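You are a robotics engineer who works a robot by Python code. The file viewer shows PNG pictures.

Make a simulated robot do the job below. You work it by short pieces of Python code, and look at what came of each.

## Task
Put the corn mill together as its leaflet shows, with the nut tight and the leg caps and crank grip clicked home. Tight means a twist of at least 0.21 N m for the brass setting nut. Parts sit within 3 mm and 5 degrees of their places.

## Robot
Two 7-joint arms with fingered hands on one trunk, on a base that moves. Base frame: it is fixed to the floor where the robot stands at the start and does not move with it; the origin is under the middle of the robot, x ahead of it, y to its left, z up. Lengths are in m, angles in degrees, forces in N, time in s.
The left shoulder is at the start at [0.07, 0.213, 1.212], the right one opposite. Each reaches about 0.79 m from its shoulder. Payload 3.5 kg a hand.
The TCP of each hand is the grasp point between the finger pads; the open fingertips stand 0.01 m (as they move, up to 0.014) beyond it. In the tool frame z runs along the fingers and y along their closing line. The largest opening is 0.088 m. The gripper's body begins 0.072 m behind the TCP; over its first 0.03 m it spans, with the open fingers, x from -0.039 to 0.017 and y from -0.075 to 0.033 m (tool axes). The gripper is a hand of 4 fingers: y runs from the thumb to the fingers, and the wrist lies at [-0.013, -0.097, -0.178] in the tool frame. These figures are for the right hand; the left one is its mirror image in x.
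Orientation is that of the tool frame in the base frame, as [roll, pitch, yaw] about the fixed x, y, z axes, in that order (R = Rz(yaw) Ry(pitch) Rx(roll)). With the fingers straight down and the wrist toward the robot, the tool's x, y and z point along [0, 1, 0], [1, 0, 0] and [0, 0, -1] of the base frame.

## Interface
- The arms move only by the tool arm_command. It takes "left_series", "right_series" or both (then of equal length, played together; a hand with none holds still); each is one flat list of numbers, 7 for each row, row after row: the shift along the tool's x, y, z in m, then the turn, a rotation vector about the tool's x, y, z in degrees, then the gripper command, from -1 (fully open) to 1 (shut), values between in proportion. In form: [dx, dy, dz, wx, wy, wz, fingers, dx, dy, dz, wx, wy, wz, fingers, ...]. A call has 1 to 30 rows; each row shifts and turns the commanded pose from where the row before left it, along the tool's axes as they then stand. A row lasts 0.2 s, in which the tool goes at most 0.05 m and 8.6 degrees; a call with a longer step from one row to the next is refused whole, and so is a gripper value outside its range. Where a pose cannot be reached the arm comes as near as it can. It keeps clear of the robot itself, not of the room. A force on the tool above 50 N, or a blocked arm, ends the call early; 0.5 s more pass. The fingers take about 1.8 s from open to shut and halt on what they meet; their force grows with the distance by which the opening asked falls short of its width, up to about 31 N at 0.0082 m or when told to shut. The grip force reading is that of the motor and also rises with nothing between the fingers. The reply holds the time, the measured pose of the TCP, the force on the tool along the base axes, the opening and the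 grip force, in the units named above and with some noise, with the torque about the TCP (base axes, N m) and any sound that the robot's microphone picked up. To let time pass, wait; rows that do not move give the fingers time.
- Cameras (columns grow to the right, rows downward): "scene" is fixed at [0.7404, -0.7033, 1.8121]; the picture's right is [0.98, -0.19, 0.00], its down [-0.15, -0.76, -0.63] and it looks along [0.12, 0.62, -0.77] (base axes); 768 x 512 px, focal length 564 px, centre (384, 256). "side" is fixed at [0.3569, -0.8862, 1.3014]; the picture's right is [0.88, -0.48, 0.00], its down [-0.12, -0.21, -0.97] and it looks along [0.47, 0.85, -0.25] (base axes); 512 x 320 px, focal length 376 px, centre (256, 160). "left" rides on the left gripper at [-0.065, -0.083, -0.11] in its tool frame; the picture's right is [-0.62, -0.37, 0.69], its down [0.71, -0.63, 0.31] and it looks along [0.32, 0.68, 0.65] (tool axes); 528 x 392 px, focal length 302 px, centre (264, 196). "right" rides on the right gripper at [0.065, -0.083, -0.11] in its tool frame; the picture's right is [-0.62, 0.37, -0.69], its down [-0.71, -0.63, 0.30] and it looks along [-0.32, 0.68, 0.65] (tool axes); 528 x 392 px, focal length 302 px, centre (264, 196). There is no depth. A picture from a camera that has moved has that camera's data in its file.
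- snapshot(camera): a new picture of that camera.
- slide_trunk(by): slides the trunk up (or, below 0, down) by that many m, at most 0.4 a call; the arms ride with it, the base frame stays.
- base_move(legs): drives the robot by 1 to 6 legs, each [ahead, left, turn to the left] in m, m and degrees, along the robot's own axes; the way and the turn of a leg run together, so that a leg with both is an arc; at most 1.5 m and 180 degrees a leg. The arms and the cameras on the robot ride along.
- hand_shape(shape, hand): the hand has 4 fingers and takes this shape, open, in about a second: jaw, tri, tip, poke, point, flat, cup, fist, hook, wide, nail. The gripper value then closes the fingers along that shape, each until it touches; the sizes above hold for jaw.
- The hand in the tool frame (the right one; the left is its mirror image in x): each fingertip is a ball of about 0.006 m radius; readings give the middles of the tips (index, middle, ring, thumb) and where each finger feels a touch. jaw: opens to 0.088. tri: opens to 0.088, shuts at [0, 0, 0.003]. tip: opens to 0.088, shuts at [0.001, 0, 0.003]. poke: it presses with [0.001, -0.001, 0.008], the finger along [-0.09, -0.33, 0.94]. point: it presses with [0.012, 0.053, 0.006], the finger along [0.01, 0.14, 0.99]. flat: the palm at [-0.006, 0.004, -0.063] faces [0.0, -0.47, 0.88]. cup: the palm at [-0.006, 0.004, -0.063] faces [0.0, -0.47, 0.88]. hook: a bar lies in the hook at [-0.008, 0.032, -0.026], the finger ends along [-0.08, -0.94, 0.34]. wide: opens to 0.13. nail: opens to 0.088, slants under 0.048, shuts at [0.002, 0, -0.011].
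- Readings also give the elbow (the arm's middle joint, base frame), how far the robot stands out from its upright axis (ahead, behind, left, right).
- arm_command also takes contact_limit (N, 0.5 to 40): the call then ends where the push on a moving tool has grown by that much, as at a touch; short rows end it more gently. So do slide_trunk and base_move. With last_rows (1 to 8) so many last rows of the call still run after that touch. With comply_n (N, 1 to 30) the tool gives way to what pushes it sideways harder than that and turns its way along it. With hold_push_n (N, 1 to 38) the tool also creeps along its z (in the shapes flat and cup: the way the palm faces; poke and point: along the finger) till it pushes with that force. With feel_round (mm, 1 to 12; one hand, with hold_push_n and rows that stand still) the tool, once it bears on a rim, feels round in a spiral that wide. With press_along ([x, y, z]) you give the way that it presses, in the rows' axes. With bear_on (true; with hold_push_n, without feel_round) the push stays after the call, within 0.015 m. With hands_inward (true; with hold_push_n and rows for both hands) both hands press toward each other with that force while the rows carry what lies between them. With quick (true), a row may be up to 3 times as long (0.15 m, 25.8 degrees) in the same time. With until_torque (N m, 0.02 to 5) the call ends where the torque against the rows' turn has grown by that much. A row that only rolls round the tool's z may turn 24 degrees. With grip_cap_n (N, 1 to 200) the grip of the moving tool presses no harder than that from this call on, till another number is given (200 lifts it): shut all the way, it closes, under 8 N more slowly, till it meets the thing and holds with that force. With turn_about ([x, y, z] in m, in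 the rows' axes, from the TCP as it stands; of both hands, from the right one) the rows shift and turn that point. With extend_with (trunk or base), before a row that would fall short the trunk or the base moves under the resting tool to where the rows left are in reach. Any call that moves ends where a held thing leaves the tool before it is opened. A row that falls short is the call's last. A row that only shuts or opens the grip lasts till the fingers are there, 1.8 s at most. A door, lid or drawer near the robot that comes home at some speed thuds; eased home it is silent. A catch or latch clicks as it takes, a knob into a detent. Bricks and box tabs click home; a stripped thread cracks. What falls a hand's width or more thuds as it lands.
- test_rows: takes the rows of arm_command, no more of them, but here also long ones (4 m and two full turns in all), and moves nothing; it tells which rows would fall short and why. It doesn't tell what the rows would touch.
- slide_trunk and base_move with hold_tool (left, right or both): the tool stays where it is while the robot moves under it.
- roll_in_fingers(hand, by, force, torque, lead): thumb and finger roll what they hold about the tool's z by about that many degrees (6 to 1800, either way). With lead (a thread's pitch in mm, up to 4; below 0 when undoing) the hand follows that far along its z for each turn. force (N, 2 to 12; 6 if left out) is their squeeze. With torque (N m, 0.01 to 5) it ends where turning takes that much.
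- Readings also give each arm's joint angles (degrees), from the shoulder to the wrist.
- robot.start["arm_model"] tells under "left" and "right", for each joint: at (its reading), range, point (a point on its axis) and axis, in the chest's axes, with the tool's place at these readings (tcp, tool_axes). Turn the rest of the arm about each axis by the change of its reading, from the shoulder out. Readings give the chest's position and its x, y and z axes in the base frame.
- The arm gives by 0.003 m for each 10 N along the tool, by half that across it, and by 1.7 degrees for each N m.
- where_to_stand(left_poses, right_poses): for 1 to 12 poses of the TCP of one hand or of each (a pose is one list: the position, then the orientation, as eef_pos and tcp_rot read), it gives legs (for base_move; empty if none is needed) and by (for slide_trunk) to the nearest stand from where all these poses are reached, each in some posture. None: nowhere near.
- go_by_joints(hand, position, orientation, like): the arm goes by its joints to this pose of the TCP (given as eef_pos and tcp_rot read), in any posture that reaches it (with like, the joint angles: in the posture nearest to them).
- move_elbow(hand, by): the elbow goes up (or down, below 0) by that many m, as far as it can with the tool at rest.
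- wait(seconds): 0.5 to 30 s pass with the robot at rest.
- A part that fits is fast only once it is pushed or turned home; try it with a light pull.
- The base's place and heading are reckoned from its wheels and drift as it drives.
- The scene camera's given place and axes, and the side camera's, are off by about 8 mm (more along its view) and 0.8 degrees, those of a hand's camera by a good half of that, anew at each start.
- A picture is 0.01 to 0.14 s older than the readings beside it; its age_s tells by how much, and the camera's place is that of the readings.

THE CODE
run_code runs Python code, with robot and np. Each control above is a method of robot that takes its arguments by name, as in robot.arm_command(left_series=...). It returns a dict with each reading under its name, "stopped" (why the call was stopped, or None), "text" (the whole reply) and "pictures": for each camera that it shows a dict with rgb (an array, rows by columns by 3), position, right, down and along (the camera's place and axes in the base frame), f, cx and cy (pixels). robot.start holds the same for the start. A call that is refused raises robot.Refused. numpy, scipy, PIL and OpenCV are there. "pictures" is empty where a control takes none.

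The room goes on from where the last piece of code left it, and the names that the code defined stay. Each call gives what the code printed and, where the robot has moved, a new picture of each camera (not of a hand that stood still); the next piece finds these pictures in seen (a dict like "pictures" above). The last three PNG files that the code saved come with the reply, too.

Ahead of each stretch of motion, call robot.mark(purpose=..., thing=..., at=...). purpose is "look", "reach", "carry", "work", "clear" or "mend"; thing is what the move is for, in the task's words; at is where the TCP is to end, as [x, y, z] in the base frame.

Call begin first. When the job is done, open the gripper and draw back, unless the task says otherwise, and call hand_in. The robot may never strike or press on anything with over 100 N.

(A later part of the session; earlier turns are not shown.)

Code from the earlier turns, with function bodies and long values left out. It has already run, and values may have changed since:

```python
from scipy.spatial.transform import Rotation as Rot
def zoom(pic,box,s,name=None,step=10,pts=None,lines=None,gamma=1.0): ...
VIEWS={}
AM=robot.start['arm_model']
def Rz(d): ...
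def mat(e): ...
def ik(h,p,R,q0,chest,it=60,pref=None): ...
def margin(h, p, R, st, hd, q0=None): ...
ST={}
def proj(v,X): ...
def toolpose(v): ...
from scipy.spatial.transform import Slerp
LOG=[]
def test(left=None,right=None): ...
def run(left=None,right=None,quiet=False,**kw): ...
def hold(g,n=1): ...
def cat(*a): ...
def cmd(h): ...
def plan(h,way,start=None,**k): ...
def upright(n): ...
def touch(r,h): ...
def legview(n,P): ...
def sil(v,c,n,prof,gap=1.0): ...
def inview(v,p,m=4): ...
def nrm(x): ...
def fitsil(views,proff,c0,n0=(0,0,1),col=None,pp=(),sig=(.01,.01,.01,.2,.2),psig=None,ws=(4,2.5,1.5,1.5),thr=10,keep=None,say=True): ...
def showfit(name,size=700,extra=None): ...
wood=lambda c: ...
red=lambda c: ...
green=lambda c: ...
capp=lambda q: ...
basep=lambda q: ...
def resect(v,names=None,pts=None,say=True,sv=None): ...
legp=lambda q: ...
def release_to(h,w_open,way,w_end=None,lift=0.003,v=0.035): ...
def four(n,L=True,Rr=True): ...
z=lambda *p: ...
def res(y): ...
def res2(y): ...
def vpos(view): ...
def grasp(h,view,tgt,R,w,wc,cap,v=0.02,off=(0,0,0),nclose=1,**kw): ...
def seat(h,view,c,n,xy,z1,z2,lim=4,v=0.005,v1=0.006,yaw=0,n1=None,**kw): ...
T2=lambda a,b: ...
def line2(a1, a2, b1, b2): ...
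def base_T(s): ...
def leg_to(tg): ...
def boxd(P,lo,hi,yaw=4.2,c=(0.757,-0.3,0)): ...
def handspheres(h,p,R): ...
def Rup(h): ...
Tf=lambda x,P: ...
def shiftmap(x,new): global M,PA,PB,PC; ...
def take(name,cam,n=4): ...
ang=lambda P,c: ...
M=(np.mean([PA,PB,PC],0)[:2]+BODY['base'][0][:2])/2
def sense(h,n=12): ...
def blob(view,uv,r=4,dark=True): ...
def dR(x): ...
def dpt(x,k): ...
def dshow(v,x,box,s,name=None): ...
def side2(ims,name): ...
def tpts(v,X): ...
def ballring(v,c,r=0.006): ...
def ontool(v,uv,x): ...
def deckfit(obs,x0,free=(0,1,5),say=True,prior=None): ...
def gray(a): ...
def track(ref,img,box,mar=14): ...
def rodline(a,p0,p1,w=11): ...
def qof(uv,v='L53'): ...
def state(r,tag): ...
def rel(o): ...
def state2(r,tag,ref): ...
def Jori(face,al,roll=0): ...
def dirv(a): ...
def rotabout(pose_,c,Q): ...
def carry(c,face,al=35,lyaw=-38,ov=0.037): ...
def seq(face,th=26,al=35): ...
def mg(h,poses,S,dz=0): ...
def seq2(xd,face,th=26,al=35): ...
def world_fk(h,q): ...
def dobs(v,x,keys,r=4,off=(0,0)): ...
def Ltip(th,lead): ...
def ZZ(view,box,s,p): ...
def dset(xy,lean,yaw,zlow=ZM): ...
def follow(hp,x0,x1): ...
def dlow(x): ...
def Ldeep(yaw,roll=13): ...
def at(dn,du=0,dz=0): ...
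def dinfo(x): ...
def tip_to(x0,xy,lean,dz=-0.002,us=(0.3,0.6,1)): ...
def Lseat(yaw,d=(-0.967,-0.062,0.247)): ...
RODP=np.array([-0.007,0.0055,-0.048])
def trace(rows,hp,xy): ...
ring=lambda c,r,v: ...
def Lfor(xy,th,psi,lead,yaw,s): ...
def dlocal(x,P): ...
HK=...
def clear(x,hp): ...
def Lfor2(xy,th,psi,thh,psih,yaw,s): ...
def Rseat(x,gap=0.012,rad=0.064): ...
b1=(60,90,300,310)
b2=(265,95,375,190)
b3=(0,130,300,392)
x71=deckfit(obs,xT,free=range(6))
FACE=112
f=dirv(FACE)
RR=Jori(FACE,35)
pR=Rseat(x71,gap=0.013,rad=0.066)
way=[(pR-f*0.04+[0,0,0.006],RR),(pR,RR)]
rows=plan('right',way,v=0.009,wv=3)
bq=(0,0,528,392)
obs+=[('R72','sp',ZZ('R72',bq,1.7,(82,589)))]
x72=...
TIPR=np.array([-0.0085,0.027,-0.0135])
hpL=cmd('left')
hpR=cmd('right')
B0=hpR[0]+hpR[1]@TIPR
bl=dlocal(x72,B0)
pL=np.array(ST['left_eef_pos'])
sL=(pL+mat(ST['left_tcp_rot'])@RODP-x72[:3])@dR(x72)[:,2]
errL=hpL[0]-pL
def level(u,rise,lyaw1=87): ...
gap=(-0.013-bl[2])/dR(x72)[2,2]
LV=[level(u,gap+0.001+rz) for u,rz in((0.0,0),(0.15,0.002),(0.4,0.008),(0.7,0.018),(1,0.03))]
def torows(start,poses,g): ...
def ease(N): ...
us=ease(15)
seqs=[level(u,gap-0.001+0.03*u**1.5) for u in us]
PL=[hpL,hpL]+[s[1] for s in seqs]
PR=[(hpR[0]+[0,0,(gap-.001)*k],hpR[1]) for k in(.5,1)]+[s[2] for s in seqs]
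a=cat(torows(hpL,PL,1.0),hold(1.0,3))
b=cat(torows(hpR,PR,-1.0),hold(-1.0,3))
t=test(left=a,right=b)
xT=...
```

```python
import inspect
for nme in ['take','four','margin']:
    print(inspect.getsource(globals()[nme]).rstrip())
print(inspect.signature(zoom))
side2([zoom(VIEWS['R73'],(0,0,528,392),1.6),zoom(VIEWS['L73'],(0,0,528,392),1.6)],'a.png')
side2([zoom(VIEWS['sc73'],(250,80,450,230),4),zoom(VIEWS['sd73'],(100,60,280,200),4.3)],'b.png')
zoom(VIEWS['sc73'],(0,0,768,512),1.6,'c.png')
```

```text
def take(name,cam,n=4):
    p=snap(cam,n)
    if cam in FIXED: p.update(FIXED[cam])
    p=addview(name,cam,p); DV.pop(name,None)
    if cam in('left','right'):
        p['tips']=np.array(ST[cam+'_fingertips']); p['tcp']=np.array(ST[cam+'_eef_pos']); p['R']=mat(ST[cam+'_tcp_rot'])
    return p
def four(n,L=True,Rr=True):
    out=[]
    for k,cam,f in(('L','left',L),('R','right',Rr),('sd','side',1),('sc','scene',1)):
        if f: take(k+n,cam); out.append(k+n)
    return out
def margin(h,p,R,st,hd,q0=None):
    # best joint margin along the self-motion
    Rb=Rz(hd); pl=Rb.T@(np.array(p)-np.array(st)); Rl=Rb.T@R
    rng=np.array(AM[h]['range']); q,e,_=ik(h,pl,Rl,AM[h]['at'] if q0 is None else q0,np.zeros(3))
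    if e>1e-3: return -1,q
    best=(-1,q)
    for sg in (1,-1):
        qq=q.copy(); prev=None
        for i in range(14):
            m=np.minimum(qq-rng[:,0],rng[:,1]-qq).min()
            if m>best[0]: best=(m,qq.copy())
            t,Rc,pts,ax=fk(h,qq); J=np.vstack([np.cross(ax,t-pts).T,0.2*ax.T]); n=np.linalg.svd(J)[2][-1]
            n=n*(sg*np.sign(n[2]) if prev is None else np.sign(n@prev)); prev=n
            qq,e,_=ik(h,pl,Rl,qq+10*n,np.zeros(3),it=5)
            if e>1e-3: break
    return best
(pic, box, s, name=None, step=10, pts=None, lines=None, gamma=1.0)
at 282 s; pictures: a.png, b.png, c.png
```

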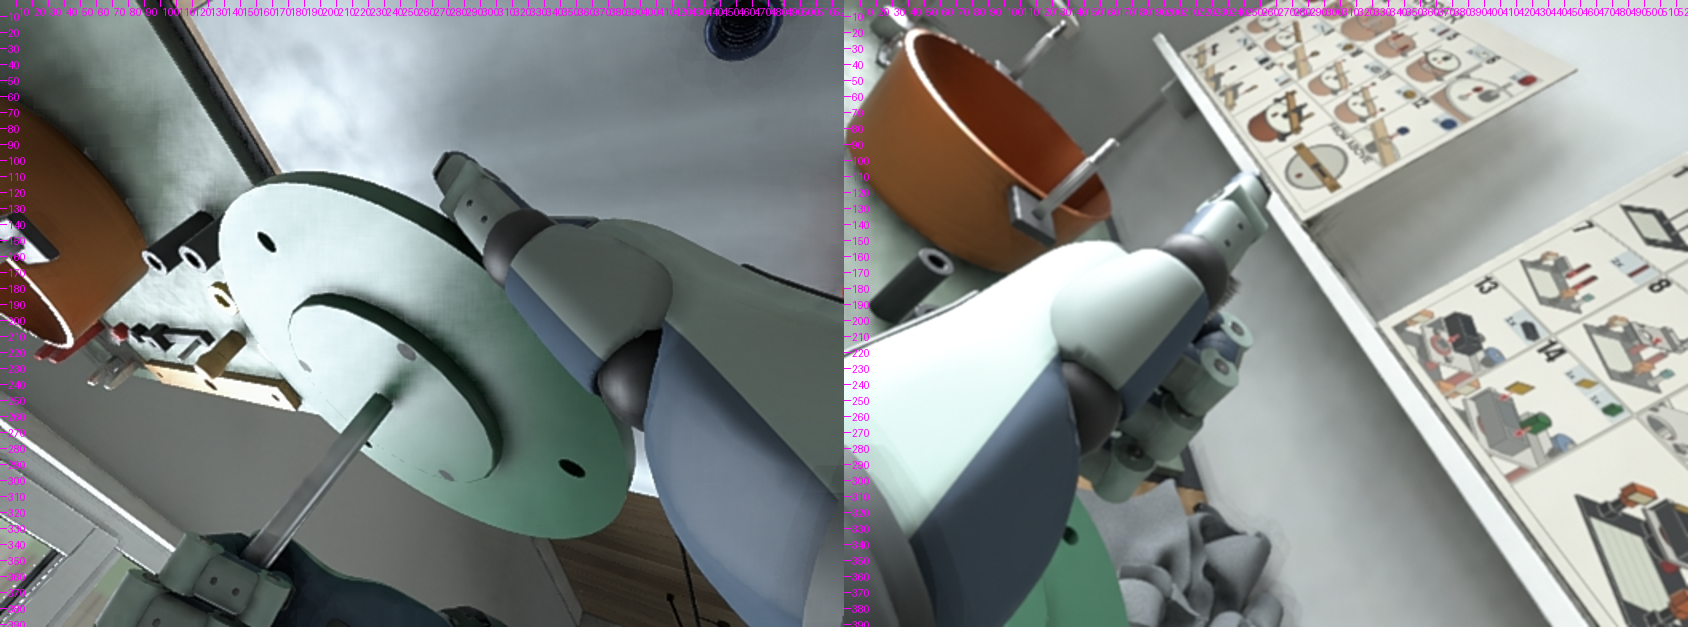

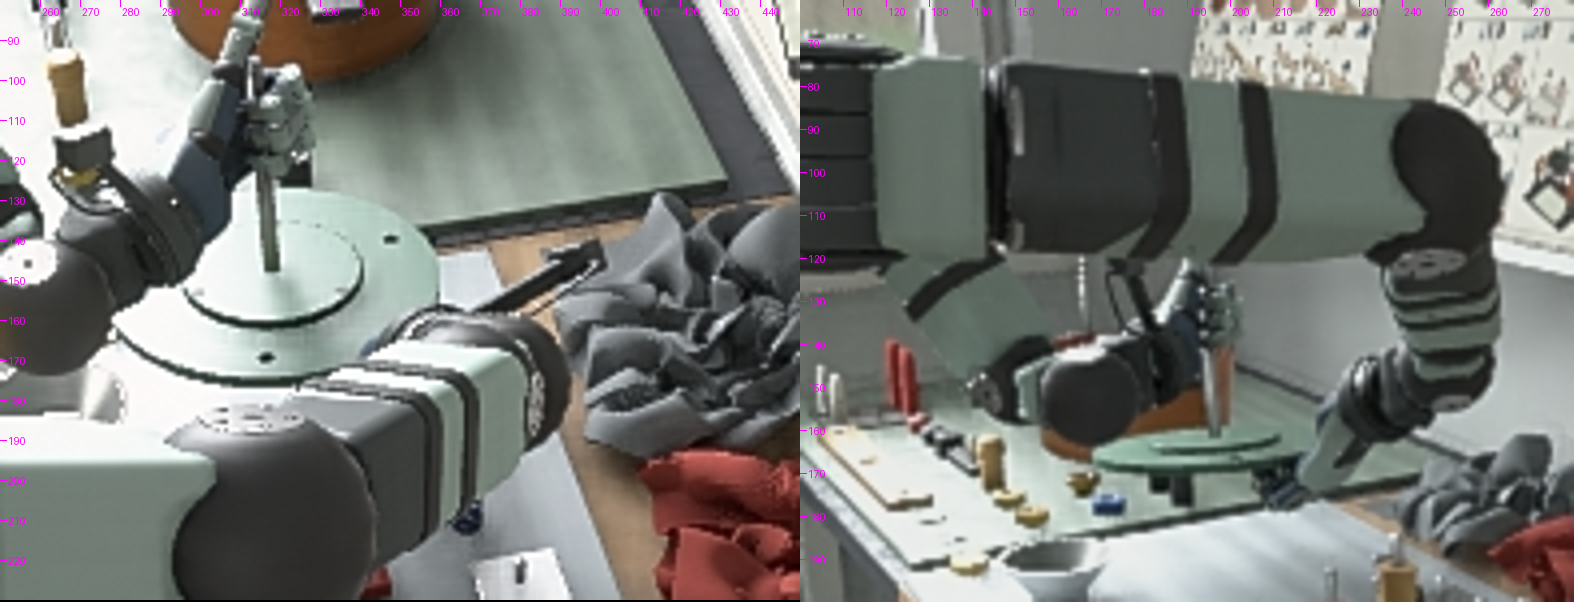

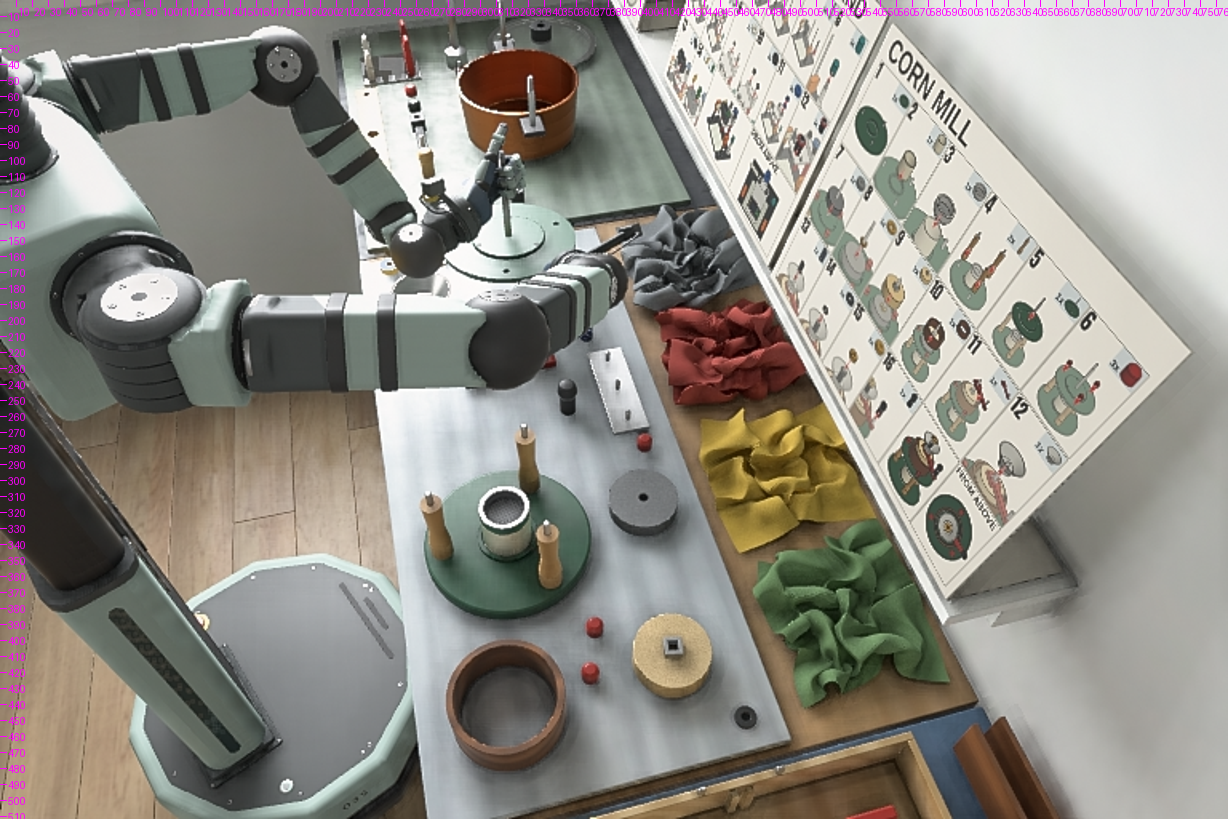

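```python
obs=[('R73','h2',blob('R73',(167,151),8)),('R73','h3',blob('R73',(358,293),10)),('R73','s1',blob('R73',(254,220),7)),('R73','s2',(190.5,229)),('R73','s3',(279,296.5)),
('sc73','h2',blob('sc73',(347.6,139.7),3)),('sc73','h3',blob('sc73',(316.6,169.3),3)),('L73','h2',blob('L73',(141,334),7))]
print(obs)
x73=deckfit(obs,xT,free=range(6)); dinfo(x73)
x73r=deckfit(obs[:5],x73,free=range(6)); dinfo(x73r)
side2([dshow('R73',x73,(120,90,420,392),2.4),dshow('sc73',x73,(265,80,375,190),6.5)],'a.png')
side2([dshow('sd73',x73,(150,110,240,190),9),dshow('L73',x73,(90,290,220,392),6)],'b.png')
print(cmd('left'),cmd('right'))
print(toolpose('L73'),toolpose('R73'))
```

```text
[('R73', 'h2', array([166.8867, 151.346 ])), ('R73', 'h3', array([357.7948, 292.8083])), ('R73', 's1', array([252.9396, 216.7094])), ('R73', 's2', (190.5, 229)), ('R73', 's3', (279, 296.5)), ('sc73', 'h2', array([347.6964, 139.887 ])), ('sc73', 'h3', array([316.5696, 169.4768])), ('L73', 'h2', array([141.5332, 335.1218]))]
deck [0.7985 0.3024 0.9734] lean [0.72 6.76] yaw 20.76 [('R73', 'h2', [-1.8, -1.3]), ('R73', 'h3', [0.2, -0.5]), ('R73', 's1', [-0.8, 3.4]), ('R73', 's2', [-0.4, -0.3]), ('R73', 's3', [-0.3, 0.5]), ('sc73', 'h2', [0.3, 0.4]), ('sc73', 'h3', [0.2, 0.4]), ('L73', 'h2', [-2.2, -0.4])]
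tilt 6.8 toward 84 lowest z 0.9539 top in tool [-0.0246  0.0108 -0.0462] dir [-0.9697  0.0683  0.2347]
deck [0.7977 0.3028 0.9727] lean [1.59 6.76] yaw 21.35 [('R73', 'h2', [0.1, -1.5]), ('R73', 'h3', [-0.0, -1.5]), ('R73', 's1', [-0.4, 2.0]), ('R73', 's2', [0.6, 0.0]), ('R73', 's3', [-0.1, 1.0])]
tilt 6.9 toward 77 lowest z 0.9530 top in tool [-0.0236  0.0113 -0.0452] dir [-0.9659  0.0692  0.2494]
(array([0.8511, 0.3044, 1.0933]), array([[ 0.2375,  0.057 ,  0.9697],
       [-0.0522,  0.9976, -0.0459],
       [-0.97  , -0.0398,  0.2399]])) (array([0.8302, 0.2666, 0.9974]), array([[ 0.9272, -0.045 , -0.3719],
       [ 0.3746,  0.1112,  0.9205],
       [-0.    , -0.9928,  0.12  ]]))
(array([0.8508, 0.3044, 1.0936]), array([[ 0.2274,  0.0622,  0.9718],
       [-0.0632,  0.9968, -0.049 ],
       [-0.9717, -0.0503,  0.2307]])) (array([0.8294, 0.266 , 0.9947]), array([[ 0.9272, -0.0474, -0.3717],
       [ 0.3747,  0.1098,  0.9206],
       [-0.0028, -0.9928,  0.1195]]))
at 282 s; pictures: scene, side, a.png, b.png
```

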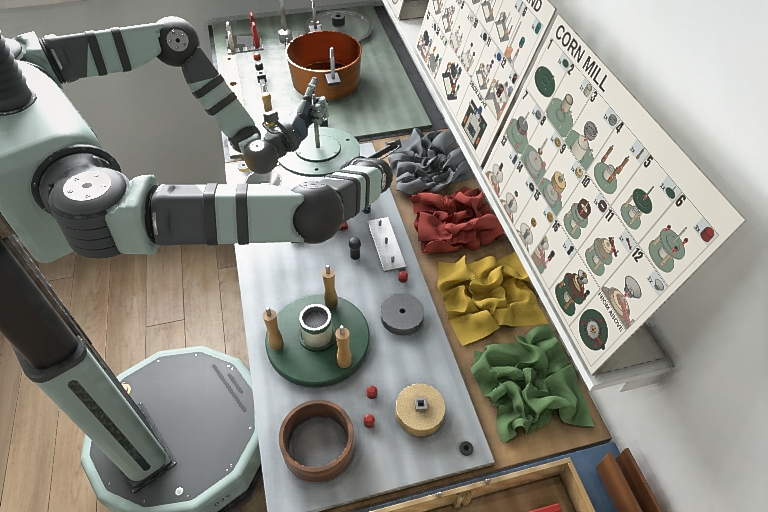

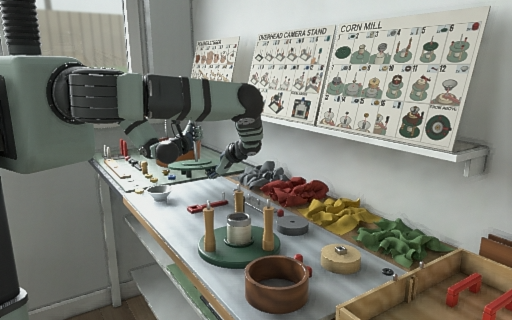

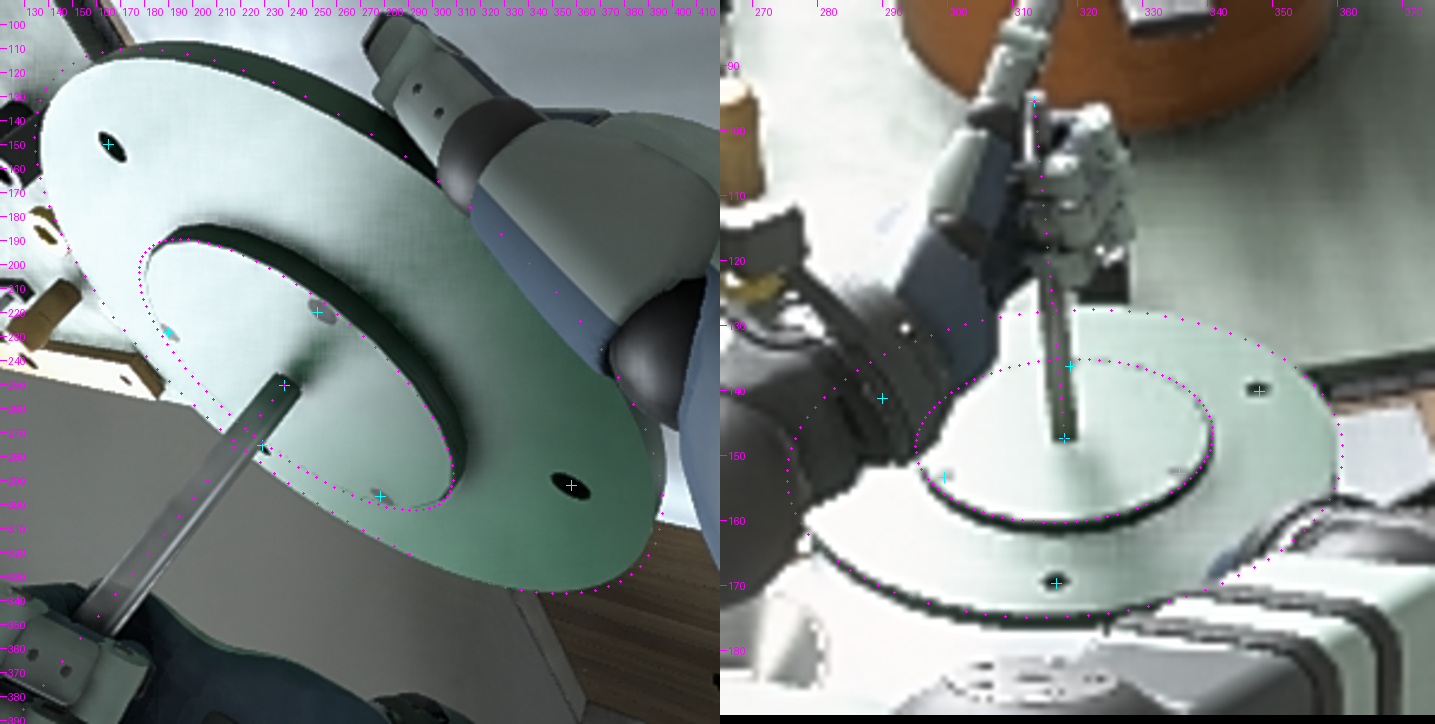

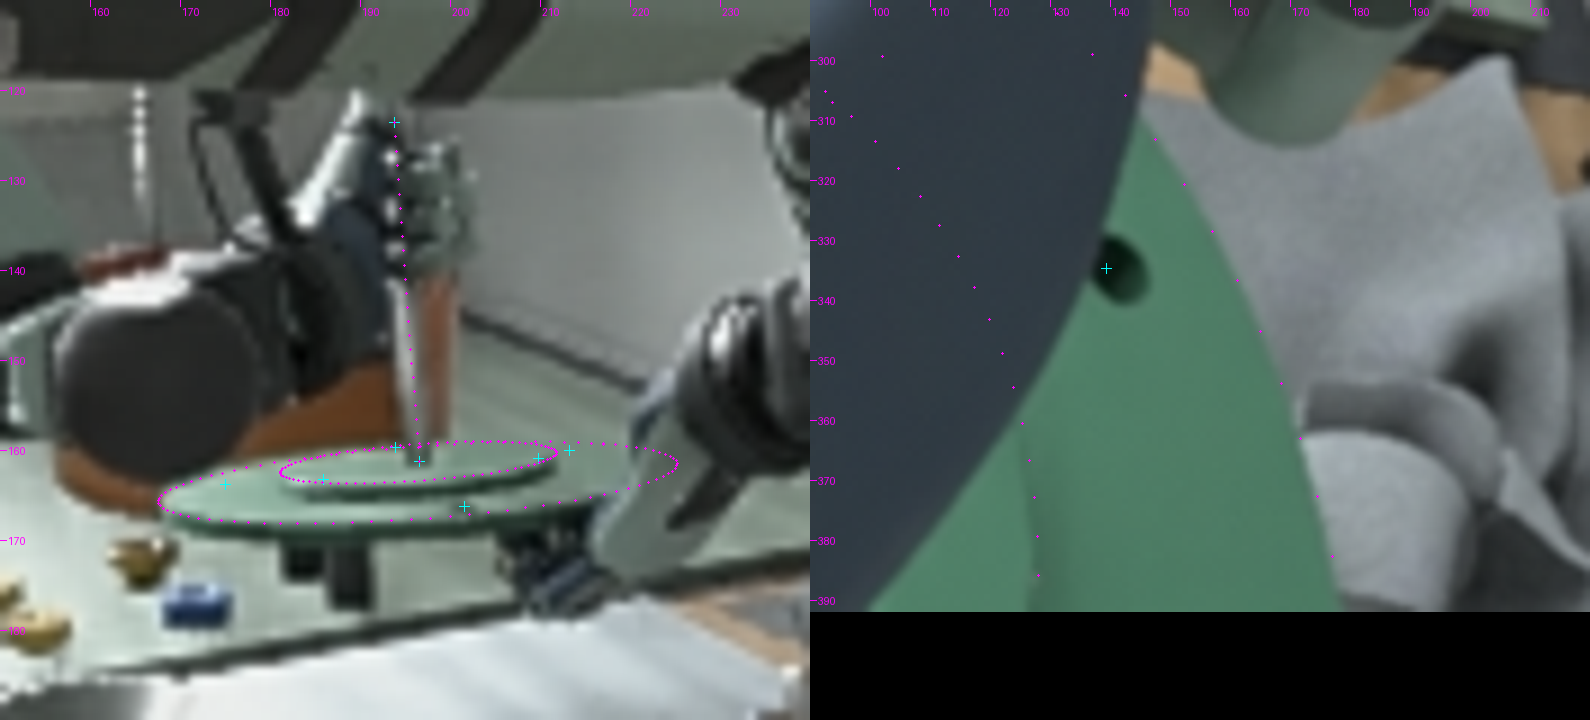

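```python
print({k:v for k,v in ST.items() if 'force' in k or 'torque' in k or 'tips' in k or 'touch' in k or 'width' in k or 'elbow' in k or 'joint' in k})
hpR=toolpose('R73'); hpL=toolpose('L73')
print(clear(x73,hpR))
for k,(c,rr) in HK.items():
    q=dlocal(x73,hpR[0]+hpR[1]@c); print(k,q,'r %.4f ang %.1f'%(np.hypot(*q[:2]),np.degrees(np.arctan2(q[1],q[0]))))
for t in ST['right_fingertips']:
    q=dlocal(x73,hpR[0]+hpR[1]@np.array(t)); print(q,'r %.4f ang %.1f'%(np.hypot(*q[:2]),np.degrees(np.arctan2(q[1],q[0]))))
for l in LOG[-4:]:
    print(l['t'],l['left_wrist_force'],l['left_wrist_torque'],l['right_wrist_force'],l['right_wrist_torque'])
print(LOG[-1]['text'])
```

```text
{'left_wrist_force': [-1.3, 1.5, -2.1], 'left_wrist_torque': [-0.07, -0.11, -0.13], 'left_width': 0.0, 'left_finger_force': 31.0, 'left_fingertips': [[-0.006, -0.0011, -0.055], [0.0088, -0.0013, -0.0568], [0.023, -0.0034, -0.0626], [-0.041, 0.0409, -0.0356]], 'left_joint angles': [92.3, -7.4, 31.2, 82.4, -56.3, 100.7, 11.2], 'left_elbow': [0.5385, 0.3603, 1.231], 'right_wrist_force': [0.8, -2.1, -6.6], 'right_wrist_torque': [-0.01, -0.01, -0.02], 'right_width': 0.04, 'right_finger_force': 0.1, 'right_fingertips': [[0.0058, 0.0277, -0.0141], [-0.0081, 0.0306, -0.0094], [-0.0237, 0.0254, -0.0136], [0.0413, 0.0411, -0.0346]], 'right_joint angles': [86.8, 37.7, 63.4, 75.4, 8.3, -40.4, 67.5], 'right_elbow': [0.7477, -0.1315, 1.2226], "left joints allow a turn about the tool's z of": [70.0, -80.0], "right joints allow a turn about the tool's z of": [50.0, -120.0], 'left_touch': [[-0.0041, 0.0026, -0.0523], [0.0095, 0.0011, -0.0553], [0.023, 0.0103, -0.0542], [-0.0274, 0.0112, -0.0479]], 'right_touch': [[0.0093, 0.0248, -0.0094], None, [-0.0247, 0.0224, -0.0121], None], 'left_mean force': [-1.22, 2.15,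 -2.24], 'right_mean force': [1.22, -2.03, -6.33]}
{'it': 0, 'mt': 4, 'rt': 0, 'th': 14, 'thip': 2, 'thk': 4, 'ipip': 28, 'mpip': 31, 'rpip': 29, 'imcp': 6, 'rmcp': 7, 'palm': 11, 'palmr': 11}
it [ 0.0237 -0.0531 -0.0135] r 0.0581 ang -65.9
mt [ 0.0078 -0.0459 -0.0178] r 0.0466 ang -80.4
rt [-0.0073 -0.0529 -0.0139] r 0.0534 ang -97.9
th [ 0.059  -0.0719 -0.0295] r 0.0930 ang -50.7
thip [ 0.0516 -0.083  -0.018 ] r 0.0977 ang -58.1
thk [ 0.0394 -0.1031  0.0009] r 0.1104 ang -69.1
ipip [ 0.0257 -0.0738 -0.0438] r 0.0782 ang -70.8
mpip [ 0.0098 -0.0705 -0.0469] r 0.0712 ang -82.1
rpip [-0.0052 -0.0744 -0.0455] r 0.0746 ang -94.0
imcp [ 0.025  -0.1017 -0.0205] r 0.1048 ang -76.2
rmcp [-0.0059 -0.1023 -0.0221] r 0.1025 ang -93.3
palm [ 0.0111 -0.1077 -0.001 ] r 0.1082 ang -84.1
palmr [-0.0089 -0.108  -0.002 ] r 0.1084 ang -94.7
[ 0.0225 -0.0545 -0.0125] r 0.0589 ang -67.6
[ 0.0086 -0.0495 -0.0151] r 0.0503 ang -80.1
[-0.0071 -0.0551 -0.0118] r 0.0555 ang -97.3
[ 0.0592 -0.0708 -0.0283] r 0.0923 ang -50.1
270.3 [0.0, 0.2, -4.3] [0.43, -0.53, 0.0] [0.0, 0.2, 0.1] [-0.01, 0.03, 0.01]
273.9 [1.0, 1.2, -5.3] [0.7, -0.5, -0.09] [-0.1, 0.2, -0.8] [0.03, 0.01, -0.01]
277.7 [0.5, 0.2, -5.5] [0.67, -0.42, -0.07] [-0.7, -0.1, -0.7] [-0.03, -0.02, 0.03]
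281.9 [-1.3, 1.5, -2.1] [-0.07, -0.11, -0.13] [0.8, -2.1, -6.6] [-0.01, -0.01, -0.02]
t: 281.9
left_eef_pos: [0.85, 0.3039, 1.0953]
left_tcp_rot: [-12.3, 76.4, -15.4]
left_wrist_force: [-1.3, 1.5, -2.1]
left_mean force: [-1.22, 2.15, -2.24]
left_wrist_torque: [-0.07, -0.11, -0.13]
left_width: 0.0
left_finger_force: 31.0
left_shape: hook
left_fingertips: [[-0.006, -0.0011, -0.055], [0.0088, -0.0013, -0.0568], [0.023, -0.0034, -0.0626], [-0.041, 0.0409, -0.0356]]
left_touch: [[-0.0041, 0.0026, -0.0523], [0.0095, 0.0011, -0.0553], [0.023, 0.0103, -0.0542], [-0.0274, 0.0112, -0.0479]]
left_joint angles: [92.3, -7.4, 31.2, 82.4, -56.3, 100.7, 11.2]
left_elbow: [0.5385, 0.3603, 1.231]
right_eef_pos: [0.8304, 0.265, 0.9955]
right_tcp_rot: [-83.2, 0.1, 22.1]
right_wrist_force: [0.8, -2.1, -6.6]
right_mean force: [1.22, -2.03, -6.33]
right_wrist_torque: [-0.01, -0.01, -0.02]
right_width: 0.04
right_finger_force: 0.1
right_shape: hook
right_fingertips: [[0.0058, 0.0277, -0.0141], [-0.0081, 0.0306, -0.0094], [-0.0237, 0.0254, -0.0136], [0.0413, 0.0411, -0.0346]]
right_touch: [[0.0093, 0.0248, -0.0094], -, [-0.0247, 0.0224, -0.0121], -]
right_joint angles: [86.8, 37.7, 63.4, 75.4, 8.3, -40.4, 67.5]
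right_elbow: [0.7477, -0.1315, 1.2226]
left joints allow a turn about the tool's z of: [70.0, -80.0]
right joints allow a turn about the tool's z of: [50.0, -120.0]
trunk travel left (down, up): [-0.808, 0.032]
robot x, y, heading: [0.295, 0.0566, 27.2]
stands out: [0.646, 0.265, 0.271, 0.45]
chest position: [0.2985, 0.0552, 1.247]
chest axes: [[0.8876, 0.4607, -0.0051], [-0.4607, 0.8876, 0.0011], [0.005, 0.0013, 1.0]]
at 282 s; pictures: none, as the robot has not moved
```

```python
cL,cR=cmd('left'),cmd('right')
# level deck: turn about the right fingertips
def level(x,piv):
    n=dR(x)[:,2]; Q=upright(n); c=piv+Q@(x[:3]-piv); R=Q@dR(x)
    return np.r_[c,0,0,np.arctan2(R[1,0],R[0,0])]
piv=dpt(x73,np.array([0.008,-0.054,-0.008]))
xl=level(x73,piv); print(xl)
hook=np.array([0,0,0.118]); dL=dpt(xl,hook)-dpt(x73,hook); print('left shift',dL)
L0=(cL[0]+dL,cL[1]); R0_=cR
def at(xy,z,yaw): return np.r_[xy[0],xy[1],z,0,0,np.radians(yaw)]
xH=at(M,1.08,-57.4); xS=at(M,0.995,-57.4)
for S in [(0.25,0.1,-28),(0.24,0.04,-20),(0.22,0,-15),(0.26,0,-15),(0.26,-0.02,-12),(0.24,-0.03,-8),(0.28,-0.03,-8),(0.24,-0.06,-8),(0.25,-0.06,-3),(0.22,-0.06,-3),(0.22,-0.1,-3),(0.263,-0.061,3)]:
    st=np.array([S[0]+0.003,S[1],1.245]); o=[]
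    for h,P in(('left',L0),('right',R0_)):
        for x in (xH,xS):
            p,R=follow(P,xl,x); m,q=margin(h,p,R,st,S[2],np.array(ST[h+'_joint angles'])); o.append((int(m),np.round(q).astype(int).tolist()))
    print(S,[m for m,q in o],o[1][1],o[3][1])
print(AM['left']['range'],AM['right']['range'])
```

```text
[0.7984 0.3018 0.9788 0.     0.     0.3624]
left shift [-0.0015 -0.0145  0.0062]
(0.25, 0.1, -28) [24, 16, 32, 38] [110, -6, 34, 106, 37, 93, 107] [113, 17, 11, 105, -41, 8, 104]
(0.24, 0.04, -20) [11, 11, 22, 29] [108, -12, 35, 105, 66, 96, 137] [116, 8, 0, 114, -52, 24, 107]
(0.22, 0, -15) [-1, -1, 20, 27] [110, -20, -3, 100, -81, 82, 30] [117, 6, 1, 116, -50, 30, 111]
(0.26, 0, -15) [14, 13, 11, 19] [107, -10, 38, 111, 67, 102, 135] [116, 4, -5, 124, -62, 34, 101]
(0.26, -0.02, -12) [11, 10, 7, 16] [109, -12, 36, 111, 66, 102, 138] [115, 4, -5, 127, -64, 38, 99]
(0.24, -0.03, -8) [-1, -1, 8, 17] [107, -20, 32, 103, 81, 100, 158] [116, 6, -6, 127, -62, 40, 101]
(0.28, -0.03, -8) [10, 9, -1, 9] [108, -14, 39, 113, 68, 104, 136] [112, 11, -6, 135, -71, 41, 85]
(0.24, -0.06, -8) [3, 6, 8, 17] [108, -15, 30, 108, 78, 104, 155] [116, -1, -3, 127, -61, 45, 107]
(0.25, -0.06, -3) [-1, -1, -1, 11] [107, -20, 33, 105, 81, 104, 157] [113, 8, -6, 133, -69, 46, 93]
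(0.22, -0.06, -3) [-1, -1, 8, 17] [109, -20, 1, 97, -81, 70, 28] [116, -1, -10, 126, -66, 46, 108]
(0.22, -0.1, -3) [-1, -1, 10, 17] [113, -20, -4, 103, -81, 70, 33] [118, -5, -2, 126, -55, 51, 118]
(0.263, -0.061, 3) [29, -1, -1, 4] [104, -20, 42, 106, 81, 106, 147] [108, 25, -4, 140, -74, 45, 72]
[[-66.0, 170.0], [-23.0, 147.0], [-147.0, 147.0], [2.0, 144.0], [-84.0, 84.0], [-115.0, 115.0], [-172.0, 172.0]] [[-66.0, 170.0], [-23.0, 147.0], [-147.0, 147.0], [2.0, 144.0], [-84.0, 84.0], [-115.0, 115.0], [-172.0, 172.0]]
at 282 s; pictures: scene, side
```

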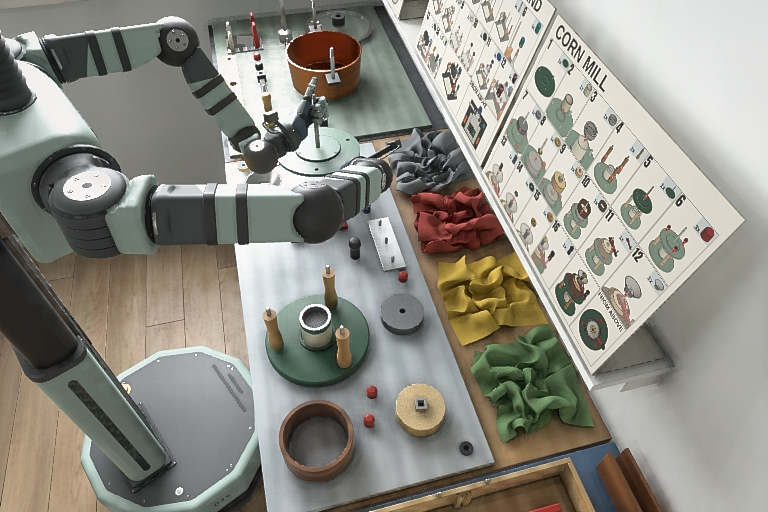

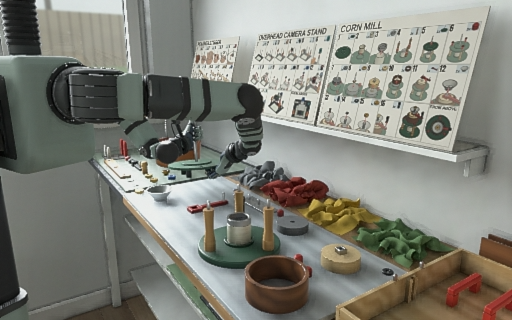

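```python
import time
S0=np.array(ST['robot x, y, heading']); 
def tobase(P,S,z=1.245):
    Rb=Rz(S[2]); return Rb.T@(P[0]-np.array([S[0]+0.003,S[1],z])),Rb.T@P[1]
def cont(h,Pa,Pb,q,n=5):
    sl=Slerp([0,1],Rot.from_matrix([Pa[1],Pb[1]])); worst=999; rng=np.array(AM[h]['range'])
    for u in np.linspace(0,1,n+1)[1:]:
        q,e,pts=ik(h,Pa[0]+u*(Pb[0]-Pa[0]),sl(u).as_matrix(),q,np.zeros(3),it=25)
        if e>1e-3: return -1,q
        worst=min(worst,np.minimum(q-rng[:,0],rng[:,1]-q).min())
    return np.minimum(q-rng[:,0],rng[:,1]-q).min(),q
res=[]; t0=time.time()
for sx in(0.24,0.29):
  for sy in(-0.05,0,0.05,0.1,0.15):
    for hd_ in(-20,-30,-40,-50):
        S=(sx,sy,hd_); o=[]
        for h,P in(('left',L0),('right',R0_)):
            q=np.array(ST[h+'_joint angles']); Pa=tobase(P,S0)
            for x in(xH,xS):
                Pb=tobase(follow(P,xl,x),S); m,q=cont(h,Pa,Pb,q); Pa=Pb; o.append((int(m),np.round(q).astype(int).tolist()))
        res.append((min(m for m,q in o),S,[m for m,q in o],o[1][1],o[3][1]))
for r_ in sorted(res,key=lambda r:-r[0])[:16]: print(r_)
print(time.time()-t0)
```

```text
(17, (0.24, 0.15, -20), [25, 17, 31, 37], [90, -6, 39, 81, -58, 67, 7], [88, 61, 64, 107, 5, -5, 77])
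(13, (0.24, 0.15, -30), [26, 13, 40, 46], [100, -6, 20, 90, -71, 82, 12], [87, 45, 67, 98, 7, -8, 79])
(13, (0.24, 0.15, -40), [16, 13, 51, 52], [108, -10, 1, 102, -68, 97, 34], [86, 30, 69, 87, 8, -13, 80])
(10, (0.24, 0.15, -50), [17, 10, 39, 36], [112, -9, -10, 112, -62, 105, 50], [85, 14, 70, 74, 10, -20, 79])
(9, (0.24, 0.1, -20), [24, 9, 25, 31], [100, -11, 19, 90, -74, 78, 11], [87, 57, 65, 112, 4, 5, 79])
(6, (0.29, 0.15, -20), [17, 6, 21, 27], [97, -17, 28, 87, -65, 82, 11], [90, 70, 60, 116, 5, -3, 73])
(6, (0.29, 0.15, -40), [15, 6, 39, 45], [111, -16, 4, 108, -61, 105, 39], [87, 39, 67, 99, 8, -9, 77])
(5, (0.29, 0.15, -30), [17, 5, 29, 35], [106, -17, 14, 98, -65, 96, 26], [88, 54, 64, 108, 6, -5, 76])
(4, (0.24, 0.1, -50), [7, 4, 37, 34], [112, -16, -20, 122, -55, 110, 70], [85, 12, 70, 81, 10, -11, 81])
(3, (0.24, -0.05, -20), [3, 4, 18, 24], [119, -18, 7, 122, 13, 105, 116], [83, 37, 67, 119, 4, 31, 86])
(3, (0.24, -0.05, -30), [3, 3, 27, 33], [118, -16, -5, 130, -1, 112, 111], [83, 24, 69, 110, 7, 25, 88])
(3, (0.24, 0, -20), [3, 3, 18, 25], [120, -20, 11, 116, 3, 98, 104], [84, 45, 67, 118, 4, 23, 83])
(3, (0.24, 0, -30), [3, 3, 28, 34], [119, -20, -3, 124, -17, 105, 96], [84, 31, 69, 110, 6, 18, 85])
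(3, (0.24, 0.05, -20), [9, 3, 21, 27], [118, -20, 14, 108, -11, 92, 86], [85, 52, 66, 116, 4, 14, 81])
(3, (0.24, 0.05, -30), [3, 3, 30, 36], [117, -20, -1, 115, -35, 100, 75], [85, 37, 68, 107, 6, 10, 83])
(3, (0.24, 0.05, -40), [3, 3, 40, 45], [116, -19, -13, 123, -40, 108, 80], [85, 23, 70, 97, 8, 4, 83])
2.0656564235687256
at 282 s; pictures: none, as the robot has not moved
```

```python
res=[]; t0=time.time()
for sx in(0.18,0.21,0.24,0.27):
  for sy in(0.08,0.12,0.16,0.2,0.24):
    for hd_ in(-15,-22,-30,-38,-46):
        S=(sx,sy,hd_); o=[]
        for h,P in(('left',L0),('right',R0_)):
            q=np.array(ST[h+'_joint angles']); Pa=tobase(P,S0)
            for x in(xH,xS):
                Pb=tobase(follow(P,xl,x),S); m,q=cont(h,Pa,Pb,q); Pa=Pb; o.append((int(m),np.round(q).astype(int).tolist()))
        res.append((min(m for m,q in o),S,[m for m,q in o],o[1][1],o[3][1]))
for r_ in sorted(res,key=lambda r:-r[0])[:30]: print(r_)
print(time.time()-t0)
```

```text
(33, (0.18, 0.24, -38), [39, 33, 47, 43], [83, 11, 51, 69, -47, 58, 8], [83, 20, 69, 52, 9, -36, 78])
(31, (0.21, 0.24, -38), [37, 31, 54, 50], [85, 8, 47, 74, -51, 65, 6], [85, 28, 69, 64, 9, -32, 77])
(28, (0.18, 0.2, -30), [34, 28, 62, 58], [84, 6, 50, 70, -47, 56, 8], [85, 36, 69, 74, 8, -22, 80])
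(28, (0.18, 0.2, -38), [40, 28, 47, 44], [89, 14, 41, 79, -56, 64, 8], [84, 22, 70, 62, 9, -28, 79])
(27, (0.18, 0.12, -22), [34, 27, 43, 49], [89, 5, 40, 80, -56, 57, 9], [86, 46, 68, 95, 6, -4, 82])
(27, (0.18, 0.16, -30), [39, 27, 56, 58], [89, 9, 40, 80, -56, 61, 8], [85, 35, 69, 81, 8, -15, 81])
(27, (0.24, 0.24, -38), [34, 27, 60, 57], [88, 4, 42, 77, -56, 72, 5], [86, 34, 68, 73, 8, -29, 77])
(26, (0.21, 0.2, -30), [33, 26, 55, 61], [86, 3, 46, 75, -52, 63, 6], [86, 42, 68, 83, 7, -19, 79])
(24, (0.18, 0.08, -15), [31, 24, 32, 38], [90, 2, 39, 80, -57, 54, 10], [86, 54, 66, 105, 5, 5, 83])
(24, (0.18, 0.16, -22), [30, 24, 48, 54], [84, 2, 49, 71, -48, 53, 9], [86, 48, 67, 90, 6, -11, 81])
(24, (0.18, 0.24, -46), [40, 28, 30, 24], [89, 19, 41, 78, -55, 66, 7], [81, 2, 67, 30, 9, -47, 78])
(23, (0.21, 0.24, -46), [34, 23, 39, 35], [92, 14, 35, 82, -61, 74, 6], [83, 12, 69, 49, 10, -39, 77])
(22, (0.18, 0.24, -30), [28, 22, 62, 58], [79, 0, 57, 58, -40, 50, 10], [85, 36, 69, 66, 8, -30, 78])
(22, (0.21, 0.16, -22), [28, 22, 40, 46], [87, -1, 44, 76, -53, 60, 7], [87, 54, 66, 97, 6, -9, 79])
(22, (0.21, 0.2, -38), [34, 22, 54, 51], [92, 9, 34, 83, -62, 72, 7], [85, 28, 69, 73, 9, -24, 79])
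(22, (0.24, 0.2, -30), [30, 22, 47, 53], [89, -1, 40, 79, -57, 70, 6], [87, 47, 66, 90, 7, -17, 77])
(22, (0.27, 0.24, -38), [30, 22, 56, 62], [91, -1, 36, 81, -59, 80, 6], [87, 40, 67, 81, 8, -26, 75])
(21, (0.18, 0.12, -15), [27, 21, 36, 42], [85, -1, 47, 72, -48, 50, 10], [87, 57, 66, 101, 5, -2, 81])
(21, (0.21, 0.16, -30), [35, 21, 48, 55], [93, 4, 33, 84, -63, 69, 7], [86, 41, 68, 89, 7, -12, 80])
(21, (0.21, 0.24, -30), [27, 21, 62, 64], [81, -1, 54, 64, -44, 57, 7], [86, 42, 68, 75, 7, -27, 77])
(20, (0.21, 0.12, -22), [31, 20, 36, 42], [93, 0, 33, 84, -63, 66, 8], [87, 51, 66, 102, 5, -2, 81])
(20, (0.27, 0.24, -46), [24, 20, 52, 49], [99, 2, 23, 89, -64, 91, 13], [86, 26, 68, 71, 9, -31, 75])
(19, (0.21, 0.08, -15), [28, 19, 25, 32], [94, -3, 32, 85, -64, 62, 9], [87, 59, 65, 112, 4, 8, 81])
(19, (0.21, 0.12, -15), [25, 19, 29, 36], [88, -4, 42, 78, -54, 57, 8], [88, 62, 64, 108, 4, 0, 79])
(19, (0.24, 0.24, -30), [25, 19, 54, 61], [82, -3, 51, 68, -48, 63, 6], [87, 48, 66, 83, 7, -25, 76])
(19, (0.24, 0.24, -46), [28, 19, 46, 42], [95, 8, 28, 86, -64, 83, 9], [85, 20, 68, 61, 9, -34, 76])
(18, (0.18, 0.2, -22), [24, 18, 54, 60], [79, -4, 56, 59, -41, 48, 10], [87, 50, 67, 84, 6, -18, 79])
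(18, (0.24, 0.16, -22), [26, 18, 34, 40], [90, -5, 39, 80, -58, 68, 6], [88, 59, 64, 104, 5, -7, 78])
(18, (0.24, 0.2, -38), [28, 18, 56, 57], [96, 2, 26, 87, -66, 82, 9], [86, 34, 68, 81, 8, -21, 78])
(17, (0.18, 0.08, -22), [32, 17, 39, 45], [95, 5, 28, 87, -67, 62, 9], [86, 43, 68, 98, 6, 2, 84])
7.022817611694336
at 282 s; pictures: none, as the robot has not moved
```

```python
SM=(0.21,0.18,-26.0)
S0=np.array(ST['robot x, y, heading'])
rel=Rz(-SM[2])@np.r_[M-np.array(SM[:2]),0]; w=Rz(S0[2])@rel+np.r_[S0[:2],0]
xA=at(w[:2],1.08,-57.4-SM[2]+S0[2]); print(xA,np.degrees(xA[5]))
cL,cR=cmd('left'),cmd('right')
N=16; U=ease(N); PL=[];PR=[]
dLv=dL*np.array([1,1,0.55])
for u in U:
    x=xl+u*(xA-xl); x[2]=xl[2]+min(1,1-(1-u)**1.5)*(xA[2]-xl[2])
    k=np.clip(u/0.7,0,1); k=k*k*(3-2*k)
    PL.append(follow((cL[0]+k*dLv,cL[1]),xl,x)); PR.append(follow(cR,xl,x))
rl=torows(cL,PL,1.0); rr=torows(cR,PR,-1.0)
print(np.abs(rl).max(0),np.abs(rr).max(0))
t=test(left=rl,right=rr)
```

```text
[ 0.8609  0.2893  1.08    0.      0.     -0.0733] -4.199999999999999
[0.0089 0.0044 0.007  1.7726 0.0727 0.4384 1.    ] [0.0031 0.0104 0.0016 0.     1.8143 0.2193 1.    ]
TEST every row is in reach
left fingertips at the last pose, as now bent (base frame): [[0.853, 0.282, 1.191], [0.854, 0.28, 1.176], [0.851, 0.278, 1.161], [0.883, 0.316, 1.228]]
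right fingertips at the last pose, as now bent (base frame): [[0.88, 0.233, 1.069], [0.866, 0.239, 1.067], [0.85, 0.234, 1.071], [0.914, 0.212, 1.054]]
at 282 s; pictures: scene, side
```

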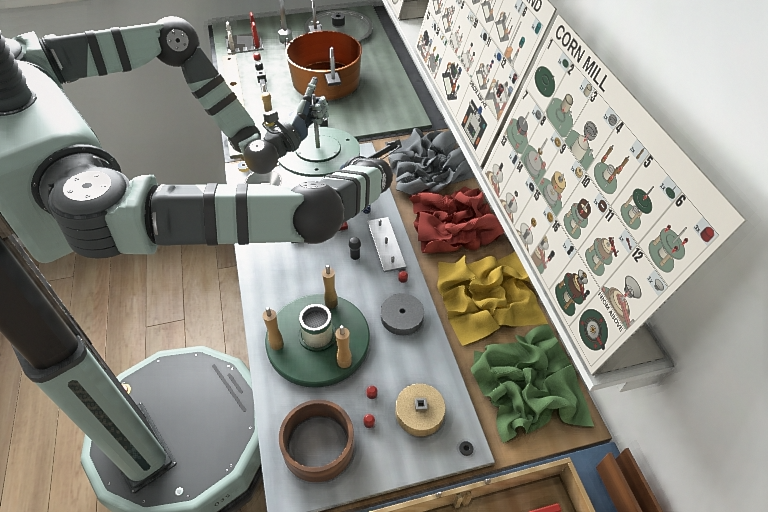

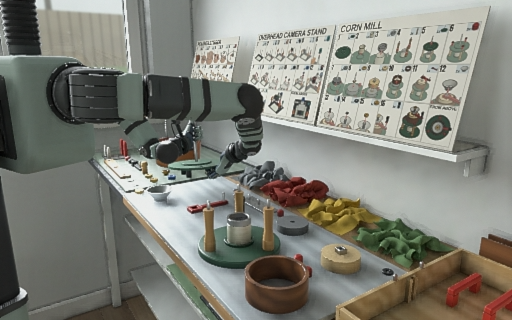

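```python
robot.mark(purpose='carry',thing='deck plate',at=[float(v) for v in PR[-1][0]])
r=run(left=cat(rl,hold(1.0,2)),right=cat(rr,hold(-1.0,2)))
touch(r,'left'); touch(r,'right'); print(r.get('left_mean force'),r.get('right_mean force'))
four('74')
side2([dshow('R74',xA,(0,0,528,392),1.6),dshow('L74',xA,(0,0,528,392),1.6)],'a.png')
c=proj('sc74',xA[:3]).astype(int); d=proj('sd74',xA[:3]).astype(int)
side2([dshow('sc74',xA,(c[0]-65,max(0,c[1]-80),c[0]+65,c[1]+45),6),dshow('sd74',xA,(d[0]-50,d[1]-55,d[0]+50,d[1]+30),8)],'b.png')
```

```text
t 285.7 stopped None
  > left joints allow a turn about the tool's z of: [210.0, -240.0]
  > right joints allow a turn about the tool's z of: [170.0, -170.0]
  left [0.9024, 0.2592, 1.198] [-11.9, 76.1, -39.8] F [-1.7, 4.0, -2.3] T [0.0, -0.12, -0.13] w 0.0 g 31.0 q [92.0, 8.8, 57.9, 86.9, -44.7, 60.7, 0.9] el [0.5103, 0.4319, 1.2489]
   cam-tcp [0.9018 0.2591 1.1982] [-11.3   76.06 -39.29]
t 285.7 stopped None
  > left joints allow a turn about the tool's z of: [210.0, -240.0]
  > right joints allow a turn about the tool's z of: [170.0, -170.0]
  right [0.8744, 0.241, 1.0963] [-83.3, 0.2, -2.9] F [0.9, -4.5, -7.0] T [0.0, 0.02, -0.03] w 0.04 g 0.0 q [97.2, 51.5, 69.0, 97.2, 14.7, -13.6, 84.9] el [0.7328, -0.2, 1.2728]
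   cam-tcp [0.8742 0.2429 1.0964] [-83.25   0.27  -2.87]
[[-0.006, -0.0011, -0.055], [0.0088, -0.0013, -0.0568], [0.023, -0.0034, -0.0626], [-0.0406, 0.0409, -0.0348]] ['left_touch: [[-0.0039, 0.0031, -0.0524], [0.0089, 0.0037, -0.0553], [0.0227, 0.0114, -0.0563], [-0.0283, 0.0097, -0.0477]]']
[[0.0066, 0.0283, -0.0142], [-0.0081, 0.0306, -0.0094], [-0.0238, 0.026, -0.0126], [0.043, 0.0406, -0.0355]] ['right_touch: [[0.0083, 0.0242, -0.0109], -, [-0.0244, 0.022, -0.0123], [0.0312, 0.02, -0.043]]']
[-0.79, 4.28, -1.46] [0.95, -3.96, -7.1]
at 286 s; pictures: scene, right, left, side, a.png, b.png
```

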